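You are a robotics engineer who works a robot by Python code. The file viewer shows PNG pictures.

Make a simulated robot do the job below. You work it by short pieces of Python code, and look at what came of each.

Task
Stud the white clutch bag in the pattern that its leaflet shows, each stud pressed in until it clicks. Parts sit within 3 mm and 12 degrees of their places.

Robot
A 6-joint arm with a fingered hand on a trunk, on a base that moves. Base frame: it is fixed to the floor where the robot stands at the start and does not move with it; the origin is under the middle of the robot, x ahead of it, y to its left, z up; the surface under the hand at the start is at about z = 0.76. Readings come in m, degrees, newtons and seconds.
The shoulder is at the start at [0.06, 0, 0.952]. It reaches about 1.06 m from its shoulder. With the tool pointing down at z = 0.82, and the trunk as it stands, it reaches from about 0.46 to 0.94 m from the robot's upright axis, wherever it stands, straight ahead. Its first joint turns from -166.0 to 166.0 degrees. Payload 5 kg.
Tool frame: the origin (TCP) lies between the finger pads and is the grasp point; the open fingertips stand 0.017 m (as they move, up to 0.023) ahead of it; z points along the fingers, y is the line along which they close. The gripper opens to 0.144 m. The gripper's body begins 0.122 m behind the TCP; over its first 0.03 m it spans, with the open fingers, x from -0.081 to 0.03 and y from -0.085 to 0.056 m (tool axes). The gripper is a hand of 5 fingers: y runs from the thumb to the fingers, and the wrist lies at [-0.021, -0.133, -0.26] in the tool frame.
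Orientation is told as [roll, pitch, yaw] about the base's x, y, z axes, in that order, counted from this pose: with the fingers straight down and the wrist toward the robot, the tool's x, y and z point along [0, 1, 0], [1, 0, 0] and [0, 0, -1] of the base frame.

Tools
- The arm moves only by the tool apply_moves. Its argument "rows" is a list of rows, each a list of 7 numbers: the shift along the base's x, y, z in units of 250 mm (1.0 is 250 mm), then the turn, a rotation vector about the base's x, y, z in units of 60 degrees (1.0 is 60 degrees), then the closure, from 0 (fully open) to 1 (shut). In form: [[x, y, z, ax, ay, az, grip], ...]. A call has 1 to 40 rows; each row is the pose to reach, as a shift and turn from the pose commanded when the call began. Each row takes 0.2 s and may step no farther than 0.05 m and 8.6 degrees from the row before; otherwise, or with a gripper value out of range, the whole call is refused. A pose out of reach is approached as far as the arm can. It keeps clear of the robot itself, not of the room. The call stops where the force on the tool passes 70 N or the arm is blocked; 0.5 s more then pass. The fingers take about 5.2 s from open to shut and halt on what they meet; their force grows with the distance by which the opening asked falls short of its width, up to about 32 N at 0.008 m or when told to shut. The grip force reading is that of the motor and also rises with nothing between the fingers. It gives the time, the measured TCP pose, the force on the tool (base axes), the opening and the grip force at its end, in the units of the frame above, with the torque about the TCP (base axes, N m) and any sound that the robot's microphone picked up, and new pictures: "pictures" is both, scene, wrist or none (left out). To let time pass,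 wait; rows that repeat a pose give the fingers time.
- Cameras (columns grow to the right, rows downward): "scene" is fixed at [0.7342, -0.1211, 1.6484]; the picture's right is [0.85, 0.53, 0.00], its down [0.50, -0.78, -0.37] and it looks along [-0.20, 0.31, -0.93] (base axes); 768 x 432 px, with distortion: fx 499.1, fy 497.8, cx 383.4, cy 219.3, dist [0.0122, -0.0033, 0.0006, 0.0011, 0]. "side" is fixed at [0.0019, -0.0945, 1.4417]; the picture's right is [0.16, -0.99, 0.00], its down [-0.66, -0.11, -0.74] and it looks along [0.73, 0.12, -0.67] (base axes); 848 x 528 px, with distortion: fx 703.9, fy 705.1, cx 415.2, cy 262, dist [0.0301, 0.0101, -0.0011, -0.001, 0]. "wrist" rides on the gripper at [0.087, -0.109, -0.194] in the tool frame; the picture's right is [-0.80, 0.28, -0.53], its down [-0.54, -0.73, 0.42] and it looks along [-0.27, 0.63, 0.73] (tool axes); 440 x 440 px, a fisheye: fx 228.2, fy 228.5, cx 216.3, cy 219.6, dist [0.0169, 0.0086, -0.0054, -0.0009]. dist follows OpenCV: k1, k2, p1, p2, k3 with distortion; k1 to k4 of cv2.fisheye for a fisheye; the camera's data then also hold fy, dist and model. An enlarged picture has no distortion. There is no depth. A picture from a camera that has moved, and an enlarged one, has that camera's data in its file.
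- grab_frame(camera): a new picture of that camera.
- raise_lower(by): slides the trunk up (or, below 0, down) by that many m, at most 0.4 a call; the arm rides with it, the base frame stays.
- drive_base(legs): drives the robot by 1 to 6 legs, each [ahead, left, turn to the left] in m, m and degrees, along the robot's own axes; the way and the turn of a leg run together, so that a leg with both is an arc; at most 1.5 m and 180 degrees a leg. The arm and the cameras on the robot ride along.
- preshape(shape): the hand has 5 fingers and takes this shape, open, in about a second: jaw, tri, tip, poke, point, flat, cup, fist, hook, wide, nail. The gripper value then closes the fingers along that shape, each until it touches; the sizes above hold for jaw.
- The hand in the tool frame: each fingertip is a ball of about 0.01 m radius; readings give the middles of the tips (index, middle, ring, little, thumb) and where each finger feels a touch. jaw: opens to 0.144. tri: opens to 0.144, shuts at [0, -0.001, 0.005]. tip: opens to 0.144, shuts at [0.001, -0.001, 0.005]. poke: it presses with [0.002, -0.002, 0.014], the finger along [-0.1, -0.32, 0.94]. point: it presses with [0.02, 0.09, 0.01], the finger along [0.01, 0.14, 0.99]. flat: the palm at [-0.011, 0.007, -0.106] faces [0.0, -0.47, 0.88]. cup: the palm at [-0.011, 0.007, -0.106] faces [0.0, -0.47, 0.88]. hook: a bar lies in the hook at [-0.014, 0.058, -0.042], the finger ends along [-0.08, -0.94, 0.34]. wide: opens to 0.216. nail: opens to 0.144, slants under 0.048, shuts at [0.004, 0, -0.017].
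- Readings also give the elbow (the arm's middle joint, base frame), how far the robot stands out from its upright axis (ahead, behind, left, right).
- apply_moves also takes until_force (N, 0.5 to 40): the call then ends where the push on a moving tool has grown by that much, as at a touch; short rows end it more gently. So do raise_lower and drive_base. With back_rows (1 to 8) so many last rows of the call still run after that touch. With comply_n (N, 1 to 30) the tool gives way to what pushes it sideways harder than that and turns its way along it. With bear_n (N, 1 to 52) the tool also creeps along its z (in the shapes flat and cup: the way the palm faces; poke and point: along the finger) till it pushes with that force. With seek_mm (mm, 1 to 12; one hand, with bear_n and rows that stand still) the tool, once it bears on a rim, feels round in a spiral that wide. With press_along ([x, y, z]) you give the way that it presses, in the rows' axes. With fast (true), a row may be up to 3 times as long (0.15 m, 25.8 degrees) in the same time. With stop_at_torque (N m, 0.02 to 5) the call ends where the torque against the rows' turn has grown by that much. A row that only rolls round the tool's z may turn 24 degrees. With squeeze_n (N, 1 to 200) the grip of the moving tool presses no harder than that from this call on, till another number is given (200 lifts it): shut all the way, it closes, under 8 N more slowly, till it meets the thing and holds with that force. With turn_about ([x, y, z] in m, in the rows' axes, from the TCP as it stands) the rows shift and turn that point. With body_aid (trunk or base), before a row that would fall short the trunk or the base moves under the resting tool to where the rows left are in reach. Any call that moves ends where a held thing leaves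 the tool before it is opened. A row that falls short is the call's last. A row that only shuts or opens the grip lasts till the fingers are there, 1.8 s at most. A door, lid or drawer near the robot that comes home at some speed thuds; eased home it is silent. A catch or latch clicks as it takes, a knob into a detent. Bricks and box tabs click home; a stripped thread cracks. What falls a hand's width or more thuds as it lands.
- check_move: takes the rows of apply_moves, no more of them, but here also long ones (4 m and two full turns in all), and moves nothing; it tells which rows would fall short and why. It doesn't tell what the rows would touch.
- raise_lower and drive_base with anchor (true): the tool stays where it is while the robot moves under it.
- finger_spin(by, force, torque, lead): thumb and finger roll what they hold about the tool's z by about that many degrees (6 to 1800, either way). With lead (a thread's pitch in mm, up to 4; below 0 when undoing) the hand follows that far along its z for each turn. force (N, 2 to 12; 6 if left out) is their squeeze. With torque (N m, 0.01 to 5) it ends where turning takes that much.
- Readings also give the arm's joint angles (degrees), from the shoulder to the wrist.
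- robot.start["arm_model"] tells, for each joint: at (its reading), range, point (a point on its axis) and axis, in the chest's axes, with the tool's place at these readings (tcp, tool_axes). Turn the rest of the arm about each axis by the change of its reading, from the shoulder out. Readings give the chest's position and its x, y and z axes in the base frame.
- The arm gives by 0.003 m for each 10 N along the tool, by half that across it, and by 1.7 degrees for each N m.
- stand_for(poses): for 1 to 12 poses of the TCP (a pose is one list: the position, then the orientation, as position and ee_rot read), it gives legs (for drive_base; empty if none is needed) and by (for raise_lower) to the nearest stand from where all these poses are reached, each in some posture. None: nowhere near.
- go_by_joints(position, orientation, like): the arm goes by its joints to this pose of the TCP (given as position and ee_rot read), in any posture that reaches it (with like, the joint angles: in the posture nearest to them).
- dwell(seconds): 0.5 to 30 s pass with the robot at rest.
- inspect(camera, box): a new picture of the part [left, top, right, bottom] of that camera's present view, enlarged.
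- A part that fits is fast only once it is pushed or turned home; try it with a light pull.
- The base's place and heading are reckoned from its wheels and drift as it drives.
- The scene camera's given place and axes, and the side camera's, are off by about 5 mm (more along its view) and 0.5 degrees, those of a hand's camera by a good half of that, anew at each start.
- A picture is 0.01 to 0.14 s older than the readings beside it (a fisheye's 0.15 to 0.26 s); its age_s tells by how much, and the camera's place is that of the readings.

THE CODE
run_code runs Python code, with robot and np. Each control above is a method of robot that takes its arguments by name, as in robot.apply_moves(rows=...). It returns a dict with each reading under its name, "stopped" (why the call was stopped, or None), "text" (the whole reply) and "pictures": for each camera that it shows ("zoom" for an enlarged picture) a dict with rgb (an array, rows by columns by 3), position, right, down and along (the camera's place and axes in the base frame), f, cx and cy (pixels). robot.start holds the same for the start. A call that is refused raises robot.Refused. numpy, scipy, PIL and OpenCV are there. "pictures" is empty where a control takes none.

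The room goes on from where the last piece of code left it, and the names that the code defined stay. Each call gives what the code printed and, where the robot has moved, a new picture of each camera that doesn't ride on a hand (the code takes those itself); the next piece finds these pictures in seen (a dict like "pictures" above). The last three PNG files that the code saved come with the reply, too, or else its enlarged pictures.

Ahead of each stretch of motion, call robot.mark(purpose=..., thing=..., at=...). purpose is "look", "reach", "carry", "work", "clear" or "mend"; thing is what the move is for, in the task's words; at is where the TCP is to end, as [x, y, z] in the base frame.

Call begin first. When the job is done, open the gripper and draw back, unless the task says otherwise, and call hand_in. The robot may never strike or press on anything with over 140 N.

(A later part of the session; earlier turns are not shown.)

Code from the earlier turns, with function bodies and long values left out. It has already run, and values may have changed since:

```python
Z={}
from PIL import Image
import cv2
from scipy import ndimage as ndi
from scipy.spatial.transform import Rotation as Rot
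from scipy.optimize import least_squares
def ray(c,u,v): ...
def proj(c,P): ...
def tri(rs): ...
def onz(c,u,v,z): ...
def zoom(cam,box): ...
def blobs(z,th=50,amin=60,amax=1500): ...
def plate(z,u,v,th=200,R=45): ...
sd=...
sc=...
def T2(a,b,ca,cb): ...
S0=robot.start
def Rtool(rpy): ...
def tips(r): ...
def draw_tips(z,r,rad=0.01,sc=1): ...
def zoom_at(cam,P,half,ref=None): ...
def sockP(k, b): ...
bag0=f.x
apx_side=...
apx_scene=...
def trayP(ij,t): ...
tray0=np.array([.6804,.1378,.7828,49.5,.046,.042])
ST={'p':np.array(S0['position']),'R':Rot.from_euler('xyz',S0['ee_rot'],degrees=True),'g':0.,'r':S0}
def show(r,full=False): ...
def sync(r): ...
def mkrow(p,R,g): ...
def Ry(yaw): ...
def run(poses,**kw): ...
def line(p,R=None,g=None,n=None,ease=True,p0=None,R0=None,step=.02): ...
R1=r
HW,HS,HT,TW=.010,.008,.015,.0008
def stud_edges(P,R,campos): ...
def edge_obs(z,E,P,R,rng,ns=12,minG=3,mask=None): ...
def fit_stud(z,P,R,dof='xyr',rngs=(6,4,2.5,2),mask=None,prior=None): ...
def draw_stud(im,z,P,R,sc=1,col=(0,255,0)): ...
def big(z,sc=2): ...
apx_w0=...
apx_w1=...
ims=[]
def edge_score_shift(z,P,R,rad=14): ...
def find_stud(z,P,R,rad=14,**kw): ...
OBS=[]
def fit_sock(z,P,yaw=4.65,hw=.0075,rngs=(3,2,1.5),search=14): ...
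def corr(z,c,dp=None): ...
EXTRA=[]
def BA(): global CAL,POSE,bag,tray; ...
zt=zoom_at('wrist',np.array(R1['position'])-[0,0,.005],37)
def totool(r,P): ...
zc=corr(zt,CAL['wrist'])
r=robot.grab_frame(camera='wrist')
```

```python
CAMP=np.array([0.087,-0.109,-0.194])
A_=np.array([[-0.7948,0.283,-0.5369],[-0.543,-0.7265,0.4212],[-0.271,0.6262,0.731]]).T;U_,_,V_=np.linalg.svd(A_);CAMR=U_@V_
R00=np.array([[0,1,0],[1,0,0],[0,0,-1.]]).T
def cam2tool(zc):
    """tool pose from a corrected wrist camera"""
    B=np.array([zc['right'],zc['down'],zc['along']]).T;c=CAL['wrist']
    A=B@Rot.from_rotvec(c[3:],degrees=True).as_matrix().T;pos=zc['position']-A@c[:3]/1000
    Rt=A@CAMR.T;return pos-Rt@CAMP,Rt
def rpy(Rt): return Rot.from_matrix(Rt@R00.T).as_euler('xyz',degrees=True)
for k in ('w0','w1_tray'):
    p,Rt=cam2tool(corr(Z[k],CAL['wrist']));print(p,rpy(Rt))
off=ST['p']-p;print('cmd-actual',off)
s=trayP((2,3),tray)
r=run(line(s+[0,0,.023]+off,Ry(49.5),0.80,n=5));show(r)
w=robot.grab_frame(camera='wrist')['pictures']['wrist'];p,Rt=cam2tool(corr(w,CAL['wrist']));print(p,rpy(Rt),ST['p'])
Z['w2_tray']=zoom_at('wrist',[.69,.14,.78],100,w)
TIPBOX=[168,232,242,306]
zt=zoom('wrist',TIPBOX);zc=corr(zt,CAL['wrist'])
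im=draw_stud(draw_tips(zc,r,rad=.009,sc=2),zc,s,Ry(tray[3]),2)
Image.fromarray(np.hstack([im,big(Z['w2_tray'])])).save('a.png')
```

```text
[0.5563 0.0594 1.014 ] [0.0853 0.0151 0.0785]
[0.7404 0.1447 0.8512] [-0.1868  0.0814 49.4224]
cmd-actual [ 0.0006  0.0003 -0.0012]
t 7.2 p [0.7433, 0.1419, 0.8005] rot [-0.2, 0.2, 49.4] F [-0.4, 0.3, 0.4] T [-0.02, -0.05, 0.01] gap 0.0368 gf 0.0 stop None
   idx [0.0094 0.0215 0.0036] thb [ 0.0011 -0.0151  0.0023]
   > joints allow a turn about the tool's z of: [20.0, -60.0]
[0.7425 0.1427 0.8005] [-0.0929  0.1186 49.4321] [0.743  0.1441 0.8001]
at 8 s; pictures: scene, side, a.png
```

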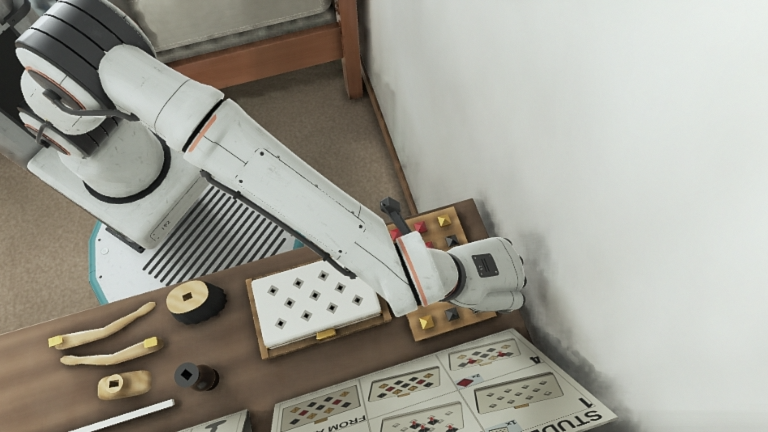

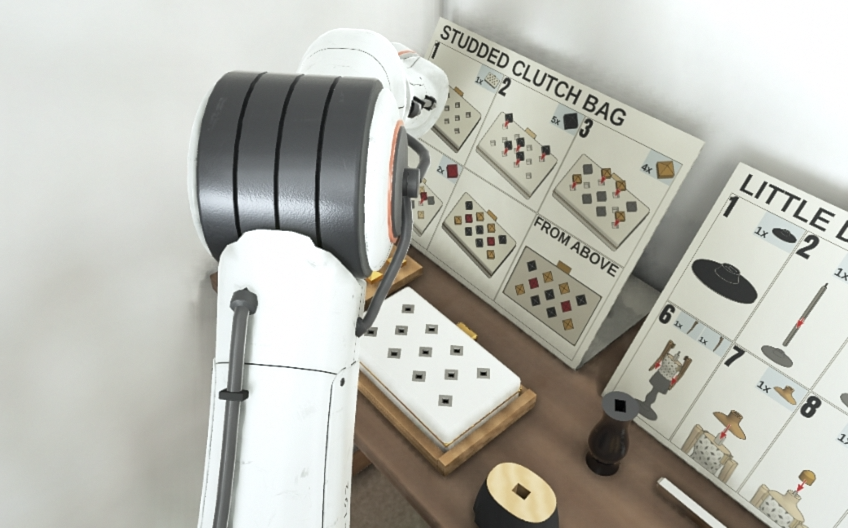

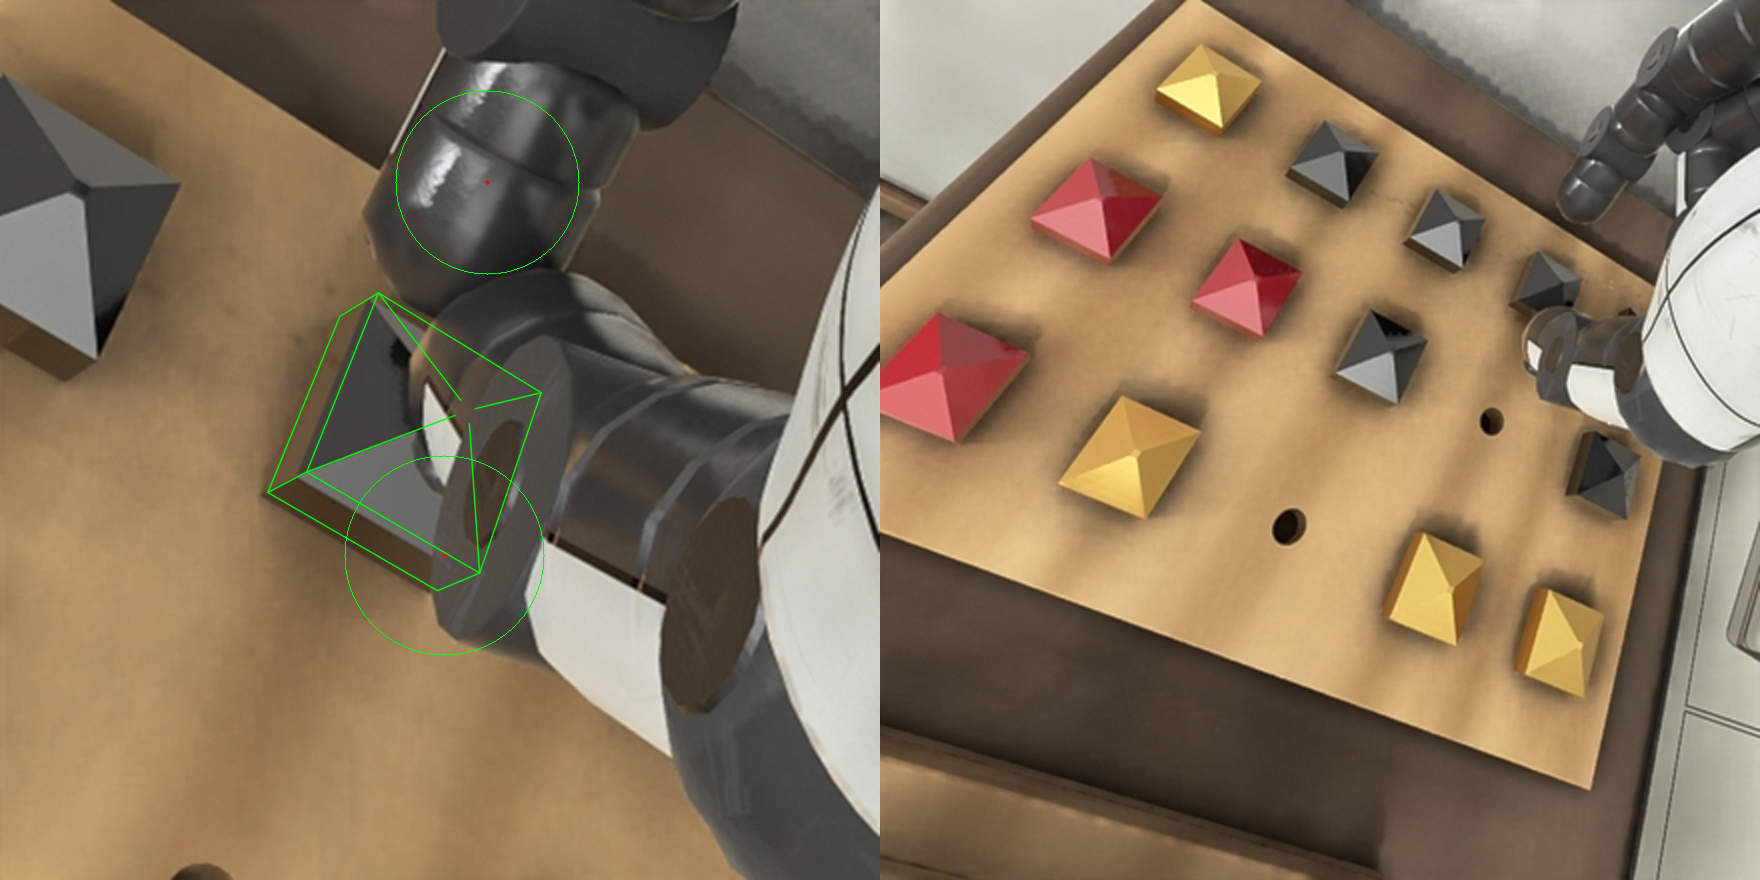

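```python
print({k:v for k,v in Z['w2_tray'].items() if k!='rgb' and k[0]!='_'});print({k:v for k,v in zt.items() if k!='rgb' and k[0]!='_'})
w2=robot.grab_frame(camera='wrist')['pictures']['wrist'];p,Rt=cam2tool(corr(w2,CAL['wrist']));print(p,rpy(Rt),ST['p'])
Z['w2_tray']=zoom_at('wrist',[.69,.14,.78],100,w2)
zt=zoom('wrist',TIPBOX);zc=corr(zt,CAL['wrist'])
im=draw_stud(draw_tips(zc,r,rad=.009,sc=2),zc,s,Ry(tray[3]),2)
Image.fromarray(np.hstack([im,big(Z['w2_tray'])])).save('a.png')
Image.fromarray(np.hstack([big(w),big(w2)])).save('b.png')
print(robot.check_move(rows=[[0,0,0,0,0,0,.8]])['text']);print(r['text'])
```

```text
{'position': array([0.6055, 0.117 , 0.9948]), 'right': array([ 0.7878, -0.3004,  0.5377]), 'down': array([-0.0597, -0.9061, -0.4187]), 'along': array([ 0.613 ,  0.2977, -0.7318]), 'f': 350.6, 'cx': 357.3, 'cy': 64.8, 'age_s': 0.25}
{'position': array([0.6055, 0.1169, 0.9948]), 'right': array([ 0.7878, -0.3004,  0.5377]), 'down': array([-0.0596, -0.9061, -0.4188]), 'along': array([ 0.613 ,  0.2979, -0.7318]), 'f': 1264.7, 'cx': 287.2, 'cy': -68.7, 'age_s': 0.249}
[0.7425 0.1427 0.8007] [-0.096   0.1083 49.4523] [0.743  0.1441 0.8001]
every row is in reach
fingertips at the last pose, as now bent (base frame): [[0.737, 0.159, 0.802], [0.754, 0.126, 0.874], [0.763, 0.112, 0.885], [0.775, 0.101, 0.893], [0.746, 0.146, 0.806]]
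time_s: 7.2
position: [0.7433, 0.1419, 0.8005]
ee_rot: [-0.2, 0.2, 49.4]
force: [-0.4, 0.3, 0.4]
ft_torque: [-0.02, -0.05, 0.01]
finger_gap: 0.0368
grasp_force: 0.0
shape: tip
fingertips: [[0.0094, 0.0215, 0.0036], [-0.0196, -0.0058, -0.0679], [-0.0357, -0.0103, -0.0803], [-0.0523, -0.0115, -0.0894], [0.0011, -0.0151, 0.0023]]
joint angles: [-2.6, 34.1, 0.0, 84.2, 27.9, 48.8, -85.9]
elbow: [0.2894, 0.0127, 1.2243]
joints allow a turn about the tool's z of: [20.0, -60.0]
trunk travel left (down, up): [-0.361, 0.229]
robot x, y, heading: [0.0017, -0.0002, 0.0]
stands out: [0.831, 0.319, 0.319, 0.319]
chest position: [0.0005, 0.0018, 0.9521]
chest axes: [[1.0, 0.0, -0.0015], [0.0, 1.0, -0.0006], [0.0015, 0.0006, 1.0]]
at 8 s; pictures: scene, side, a.png, b.png
```

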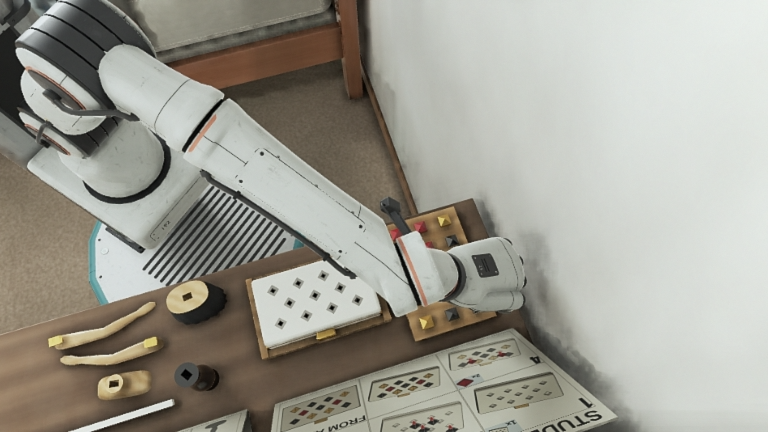

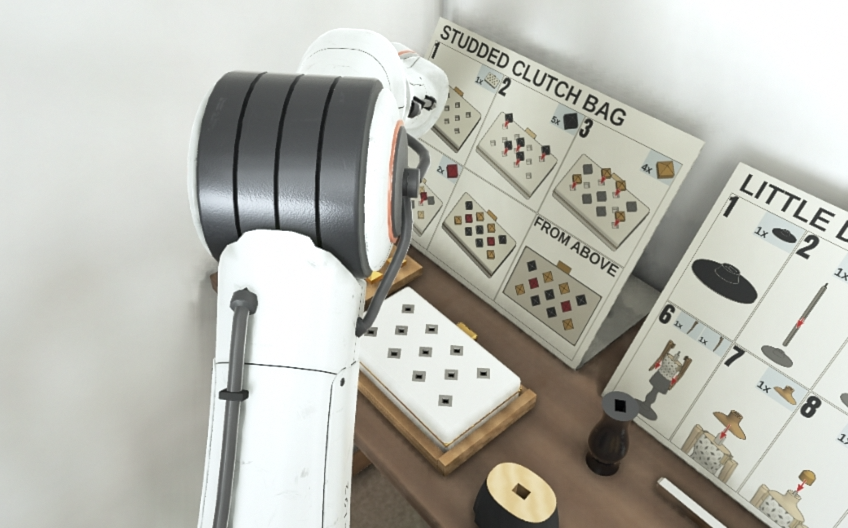

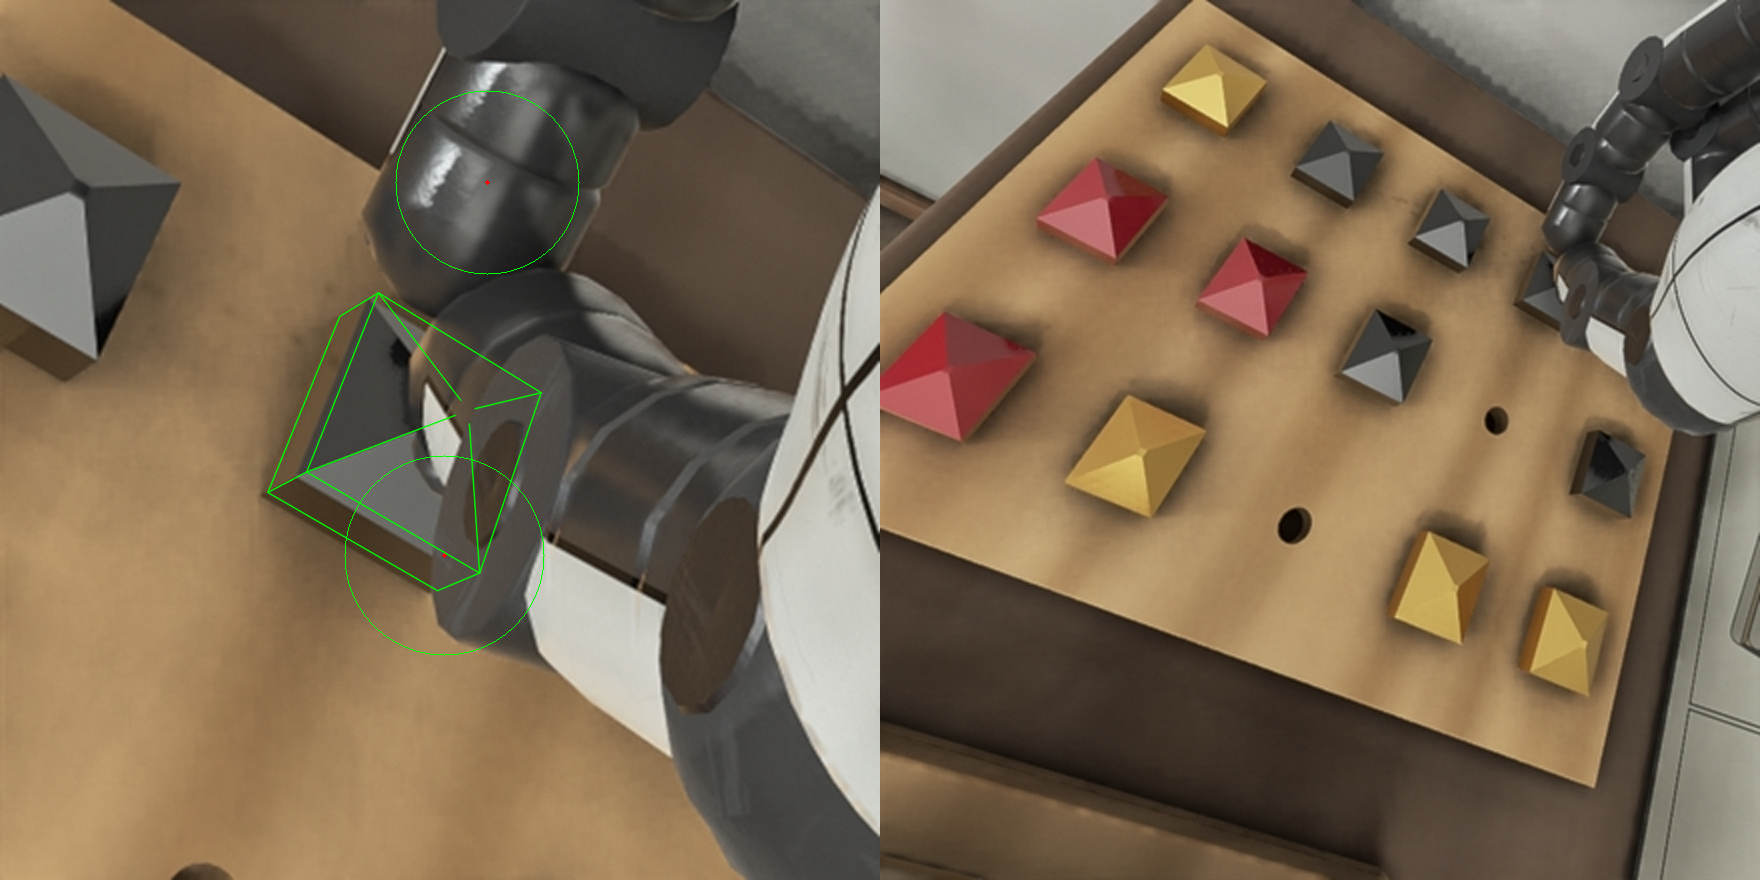

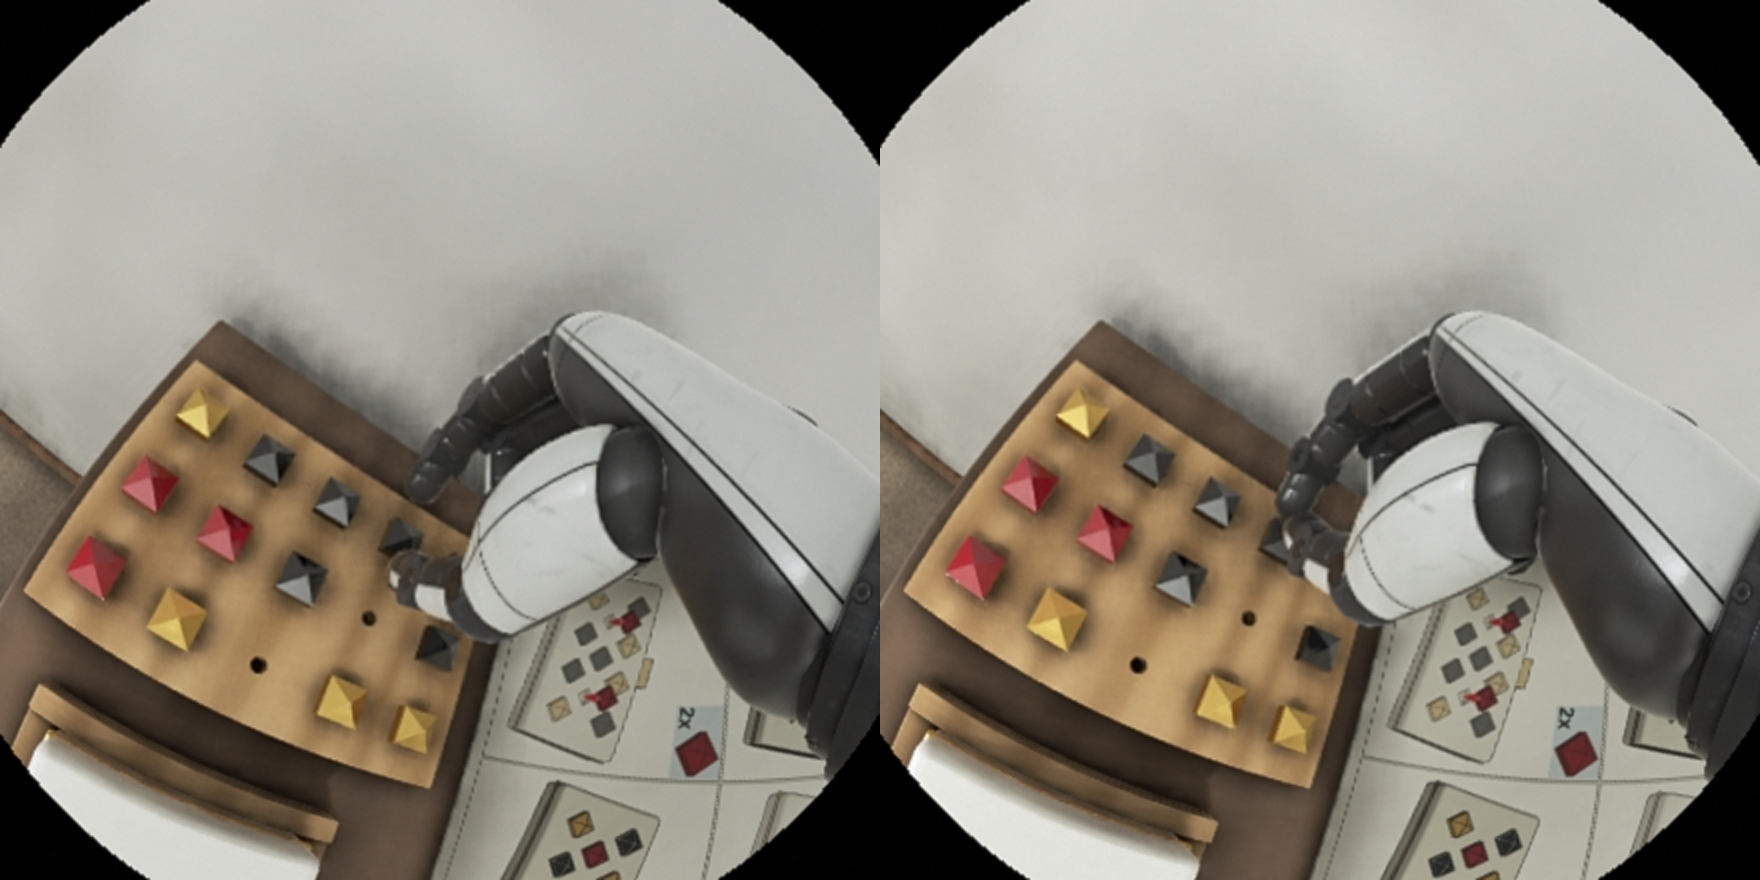

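```python
ims=[]
for i in range(2):
    r=robot.dwell(seconds=0.5);show(r);print(r['fingertips'])
    zt=zoom('wrist',[150,170,310,330]);ims.append(draw_tips(corr(zt,CAL['wrist']),r,rad=.009,sc=2))
Image.fromarray(np.hstack(ims)).save('a.png')
```

```text
t 8.8 p [0.7433, 0.1418, 0.8006] rot [-0.2, 0.2, 49.4] F [-0.3, 0.8, -0.2] T [0.0, 0.02, 0.03] gap 0.0397 gf 22.0 stop None
   idx [0.0089 0.0296 0.0054] thb [-0.002  -0.0259  0.0043]
   > mean force: [0.03, 0.03, -0.44]
[[0.0089, 0.0296, 0.0054], [-0.0196, -0.0058, -0.0679], [-0.0366, -0.0101, -0.078], [-0.052, -0.012, -0.087], [-0.002, -0.0259, 0.0043]]
t 9.9 p [0.7434, 0.1418, 0.8006] rot [-0.2, 0.2, 49.4] F [-0.4, -0.2, 0.3] T [0.0, -0.05, 0.02] gap 0.0376 gf 21.5 stop None
   idx [0.0095 0.0332 0.0066] thb [-0.002  -0.0259  0.0043]
   > mean force: [-0.21, 0.15, -0.07]
[[0.0095, 0.0332, 0.0066], [-0.0198, -0.007, -0.069], [-0.0355, -0.01, -0.0784], [-0.0518, -0.011, -0.0873], [-0.002, -0.0259, 0.0043]]
at 10 s; pictures: scene, side, a.png
```

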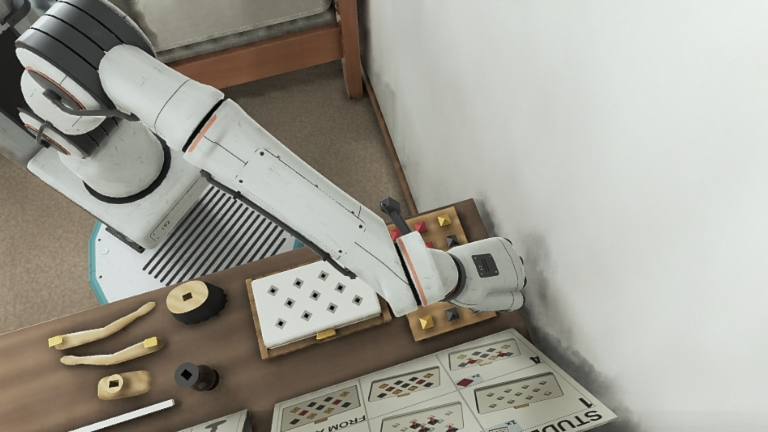

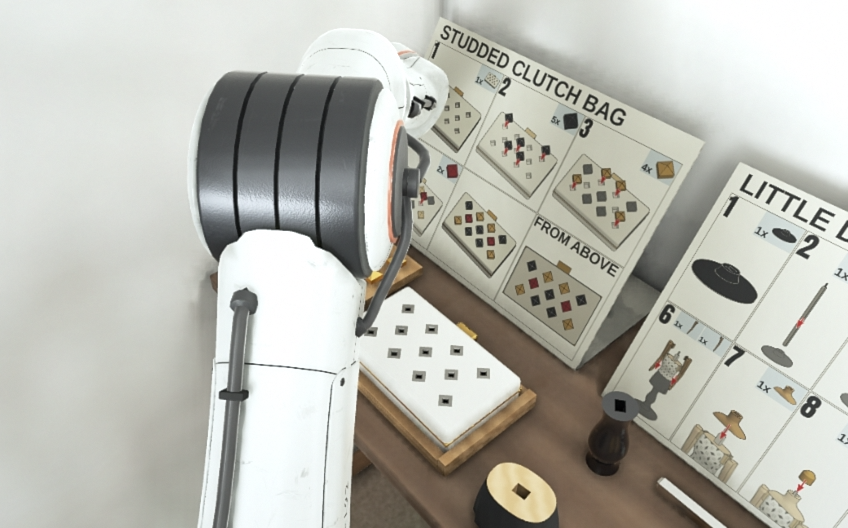

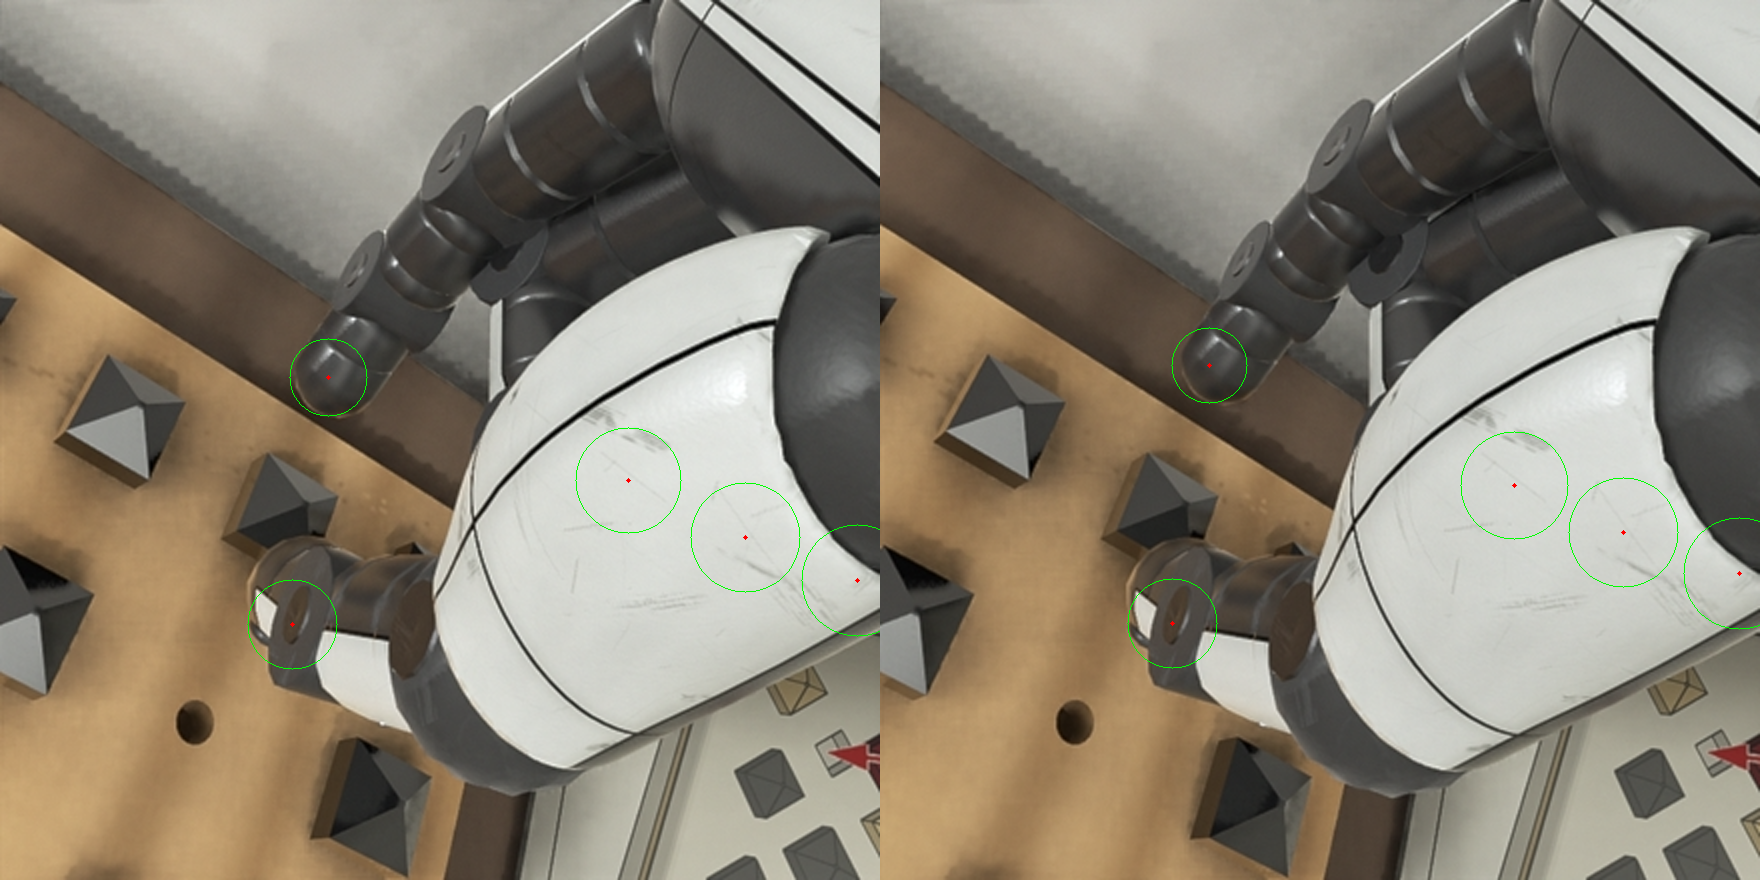

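```python
def wcam(): return robot.grab_frame(camera='wrist')['pictures']['wrist']
def tcp_for(P,yaw,c): return np.asarray(P)-Rtool([0,0,yaw])@np.array(c)
tg=tcp_for(s,36,[.005,0,.019])+[.0005,.0012,-.0005]
robot.mark(purpose='reach',thing='black stud',at=list(tg-[0,0,.004]))
r=run(line(tg,Ry(36),0.75,n=4),squeeze_n=8);show(r)
r=run(line(tg-[0,0,.009],n=9,ease=False),until_force=2);show(r)
ims=[]
for i in range(2):
    zt=zoom('wrist',TIPBOX);zc=corr(zt,CAL['wrist']);p,Rt=cam2tool(zc);print(p,rpy(Rt))
    ims.append(draw_stud(draw_tips(zc,r,rad=.009,sc=2),zc,s,Ry(tray[3]),2))
Image.fromarray(np.hstack(ims)).save('a.png')
```

```text
t 11.6 p [0.7456, 0.141, 0.799] rot [0.2, -0.2, 35.6] F [-0.6, -0.7, -0.4] T [0.01, 0.02, 0.01] gap 0.041 gf 0.1 stop None
   idx [0.0073 0.0312 0.0073] thb [ 0.0003 -0.0302  0.0043]
   > joints allow a turn about the tool's z of: [10.0, -80.0]
t 14.0 p [0.7467, 0.1396, 0.792] rot [0.1, 0.1, 35.8] F [0.8, -0.6, 2.9] T [-0.08, 0.04, 0.04] gap 0.0425 gf 0.1 stop stopped in row 9: the force on the tool changed by as much as was asked; the commanded pose now lies on the row's line, as far along as the tool got
   idx [0.009  0.0307 0.0059] thb [ 0.0004 -0.0294  0.005 ]
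   > touch: [-, -, -, -, [0.0058, -0.0346, 0.0176]]
   > joints allow a turn about the tool's z of: [10.0, -70.0]
   > stopped in row 9: the force on the tool changed by as much as was asked; the commanded pose now lies on the row's line, as far along as the tool got
[0.7461 0.1414 0.7906] [ 0.3575 -0.0495 35.8362]
[0.7461 0.1414 0.7906] [ 0.3574 -0.0557 35.845 ]
at 15 s; pictures: scene, side, a.png
```

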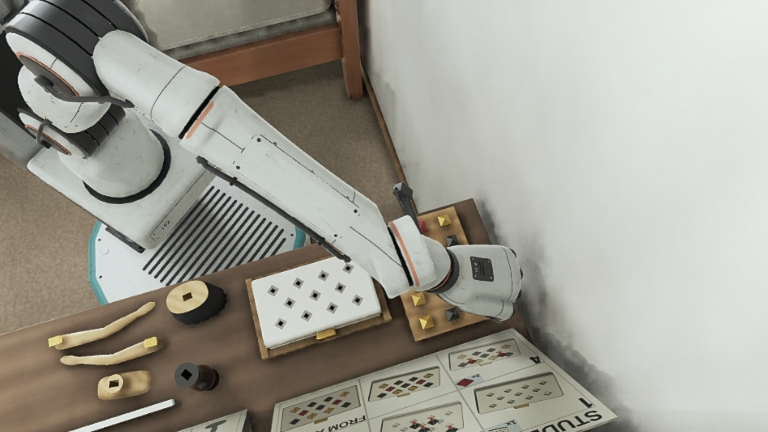

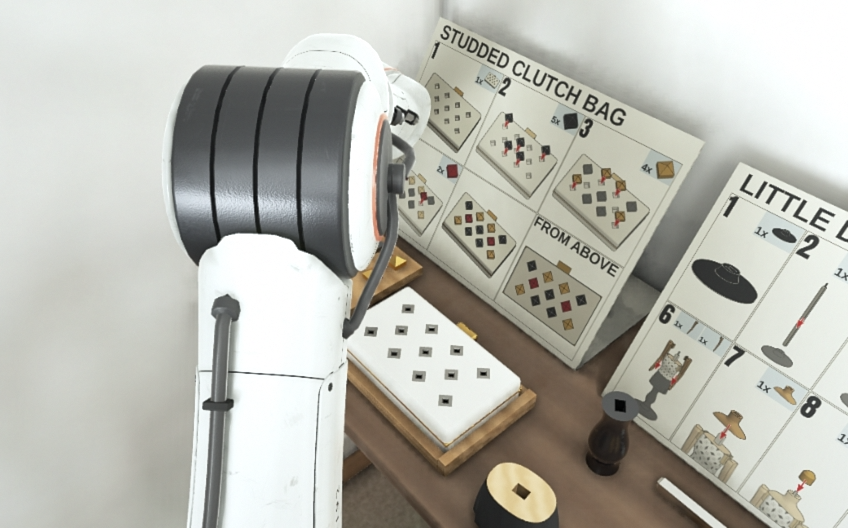

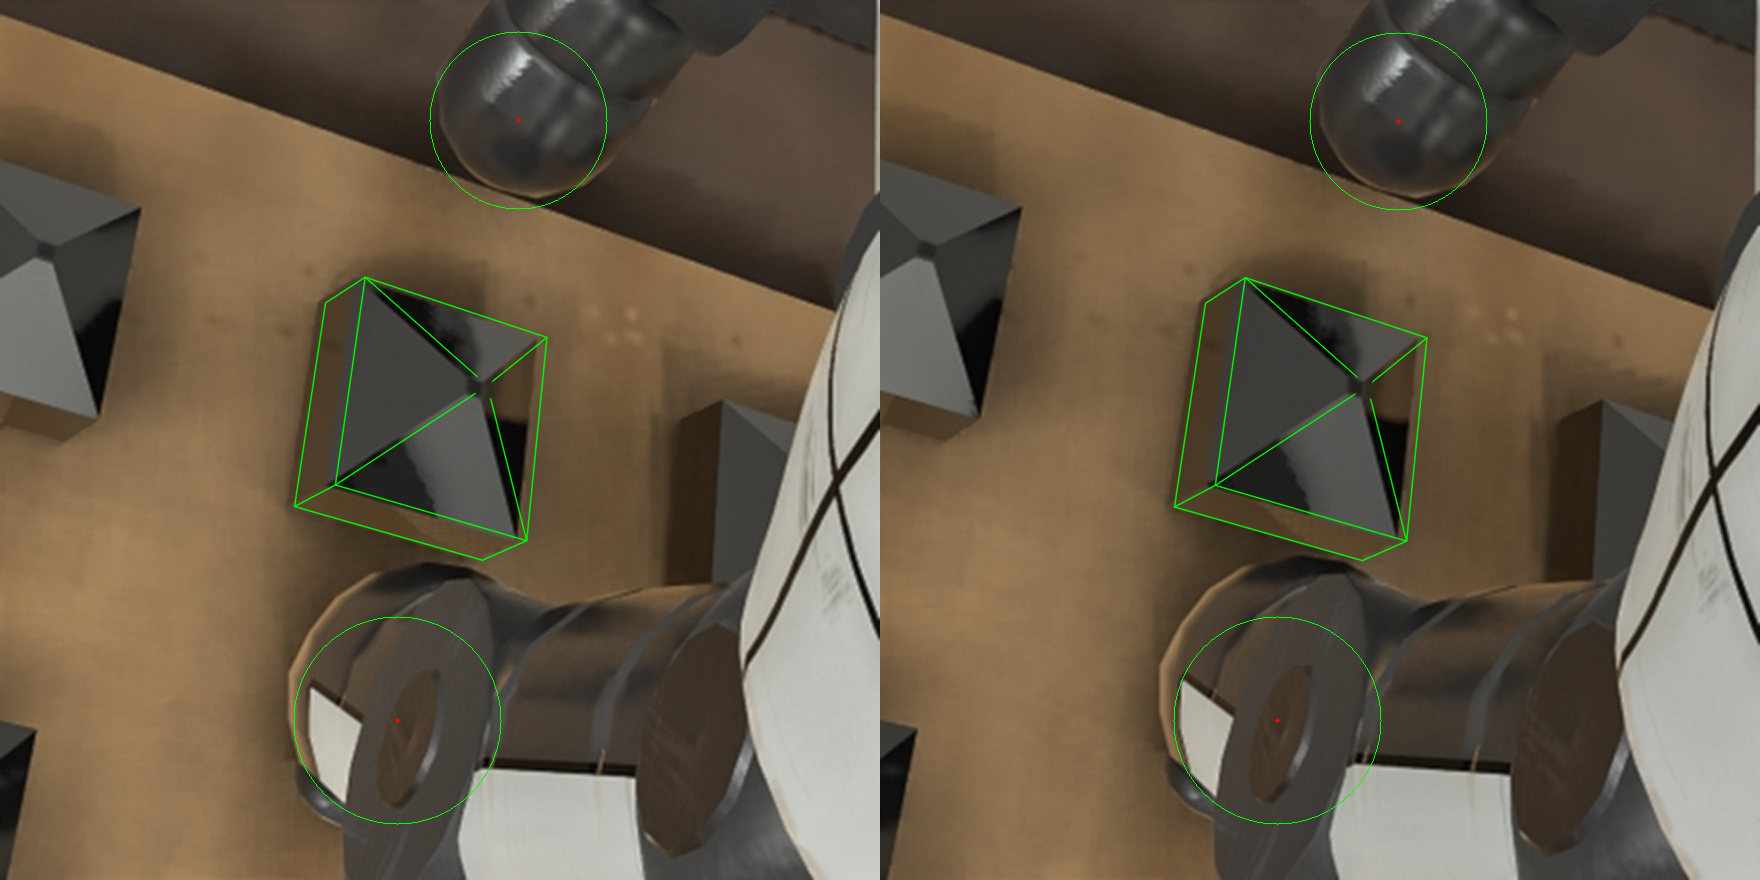

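```python
def add_tray_obs(pid,keys,half=100):
    w=wcam();z=zoom_at('wrist',np.mean([trayP(k,tray) for k in keys],0),half,w);zc=corr(z,CAL['wrist'])
    for k in keys:
        uv=proj(zc,trayP(k,tray))
        if not(30<uv[0]<410 and 30<uv[1]<410):continue
        P,R,e,n=find_stud(zc,trayP(k,tray),Ry(tray[3]),rad=8)
        OBS.append(('wrist',z,'stud',k,proj(zc,P+[0,0,HS]),pid))
z=Z['w2_tray'];zc=corr(z,CAL['wrist'])
for k in [(0,0),(0,1),(0,3),(0,4),(1,0),(1,1),(1,2),(2,0),(2,1),(2,2)]:
    P,R,e,n=find_stud(zc,trayP(k,tray),Ry(tray[3]),rad=8);OBS.append(('wrist',z,'stud',k,proj(zc,P+[0,0,HS]),2))
add_tray_obs(3,[(0,0),(0,1),(0,3),(0,4),(1,0),(1,1),(1,2),(2,0),(2,1),(2,2)])
EXTRA[:]=[lambda C,b,t:(t[2]-.7755)/.0015]
BA()
def sync(r=None):
    p,Rt=cam2tool(corr(wcam(),CAL['wrist']));ST['p']=p
sync();ST['R']=Ry(36)
r=run([(ST['p'],ST['R'],1.0)]*2,squeeze_n=7);show(r)
ims=[]
for i in range(2):
    zt=zoom('wrist',TIPBOX);zc=corr(zt,CAL['wrist']);p,Rt=cam2tool(zc);print(p,rpy(Rt))
    ims.append(draw_stud(draw_tips(zc,r,rad=.009,sc=2),zc,trayP((2,3),tray),Ry(tray[3]),2))
Image.fromarray(np.hstack(ims)).save('a.png')
```

```text
rms 0.06493886207586602 max 0.23430441038692607
{'side': array([-0.6812, -0.2279,  2.808 , -0.3503,  0.128 ,  0.2334]), 'scene': array([ 2.372 ,  2.5211,  6.3177, -0.1035, -0.2028,  0.0755]), 'wrist': array([ 0.8411,  1.1541,  2.1247,  0.0728,  0.0385, -0.1237])}
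bag [ 0.5332 -0.0207  0.8123 49.469   0.044   0.029 ] [1.3293 0.8031 1.448  0.2006]
tray [ 0.6806  0.1363  0.776  49.4699  0.046   0.042 ] [0.9998 0.9002 1.4423 0.1996]
wrist sd [1.1688 1.0177 1.3478 0.1327 0.1259 0.165 ]
{0: array([-0.0193,  0.0285,  0.0616,  0.0115, -0.0034, -0.0451]), 1: array([-0.1666,  0.1797, -0.5764,  0.0136,  0.0234,  0.0266]), 2: array([ 0.1774,  0.0679,  0.5415,  0.0033, -0.0276,  0.0101]), 3: array([-0.0105, -0.3523, -0.0716, -0.0315, -0.    ,  0.0061])}
t 20.8 p [0.7448, 0.1396, 0.7913] rot [0.1, 0.1, 35.8] F [-2.8, -2.4, 1.5] T [0.0, -0.01, 0.0] gap 0.0329 gf 5.2 stop None
   idx [0.0019 0.0324 0.0057] thb [ 0.0001 -0.0167  0.004 ]
   > mean force: [-2.51, -2.05, 2.27]
   > touch: [-, -, -, -, [0.0021, -0.0108, 0.01]]
   > joints allow a turn about the tool's z of: [10.0, -70.0]
[0.7445 0.1417 0.7897] [ 0.2388  0.0774 35.95  ]
[0.7445 0.1417 0.7897] [ 0.2394  0.0794 35.9481]
at 22 s; pictures: scene, side, a.png
```

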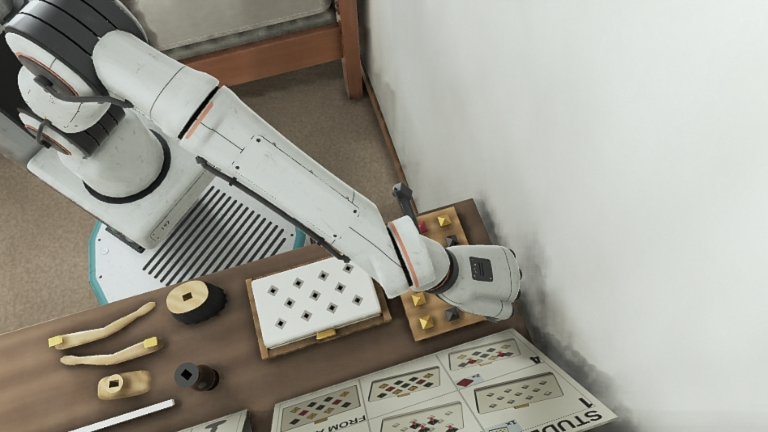

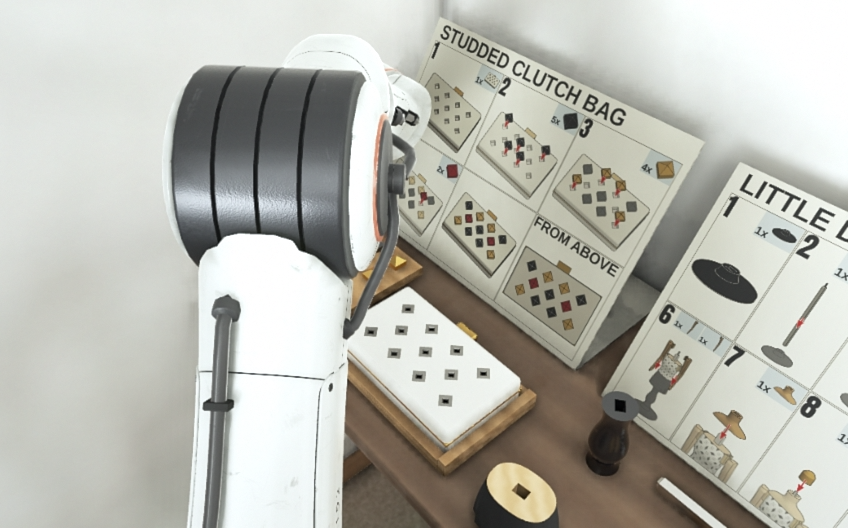

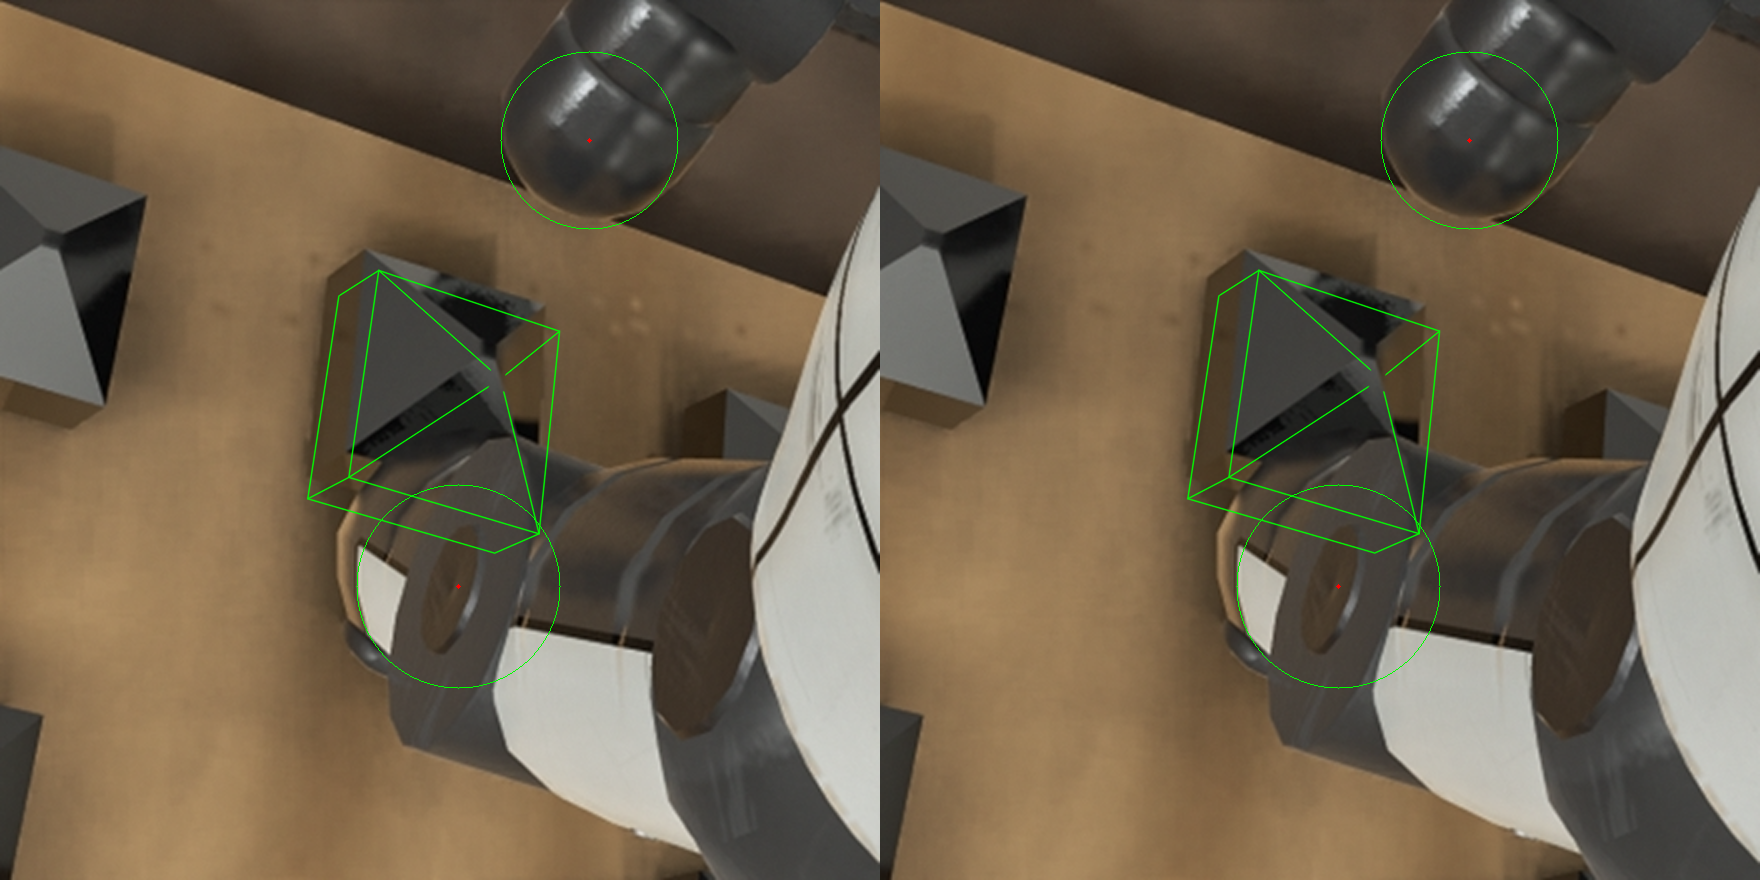

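```python
a=zoom('scene',[450,225,545,325]);b=zoom('wrist',[205,160,295,260]);c=zoom('side',[350,10,470,130])
Image.fromarray(a['rgb']).save('a.png');Image.fromarray(np.clip(big(b).astype(float)*1.7,0,255).astype(np.uint8)).save('b.png');Image.fromarray(c['rgb']).save('c.png')
import re,json
def tips_now():
    t=robot.check_move(rows=[[0,0,0,0,0,0,ST['g']]])['text'];return np.array(json.loads(t.split('(base frame): ')[1].split('\n')[0]))
print((tips_now()-p)@Rt);print(r['fingertips'])
```

```text
[[-0.0012  0.0294  0.0036]
 [-0.0148 -0.0043 -0.0794]
 [-0.0376 -0.0085 -0.0895]
 [-0.0534 -0.0089 -0.0975]
 [-0.0021 -0.017   0.0027]]
[[0.0019, 0.0324, 0.0057], [-0.0198, -0.0048, -0.0794], [-0.036, -0.0072, -0.0872], [-0.0524, -0.0088, -0.0954], [0.0001, -0.0167, 0.004]]
at 27 s; pictures: scene, side, a.png, b.png, c.png
```

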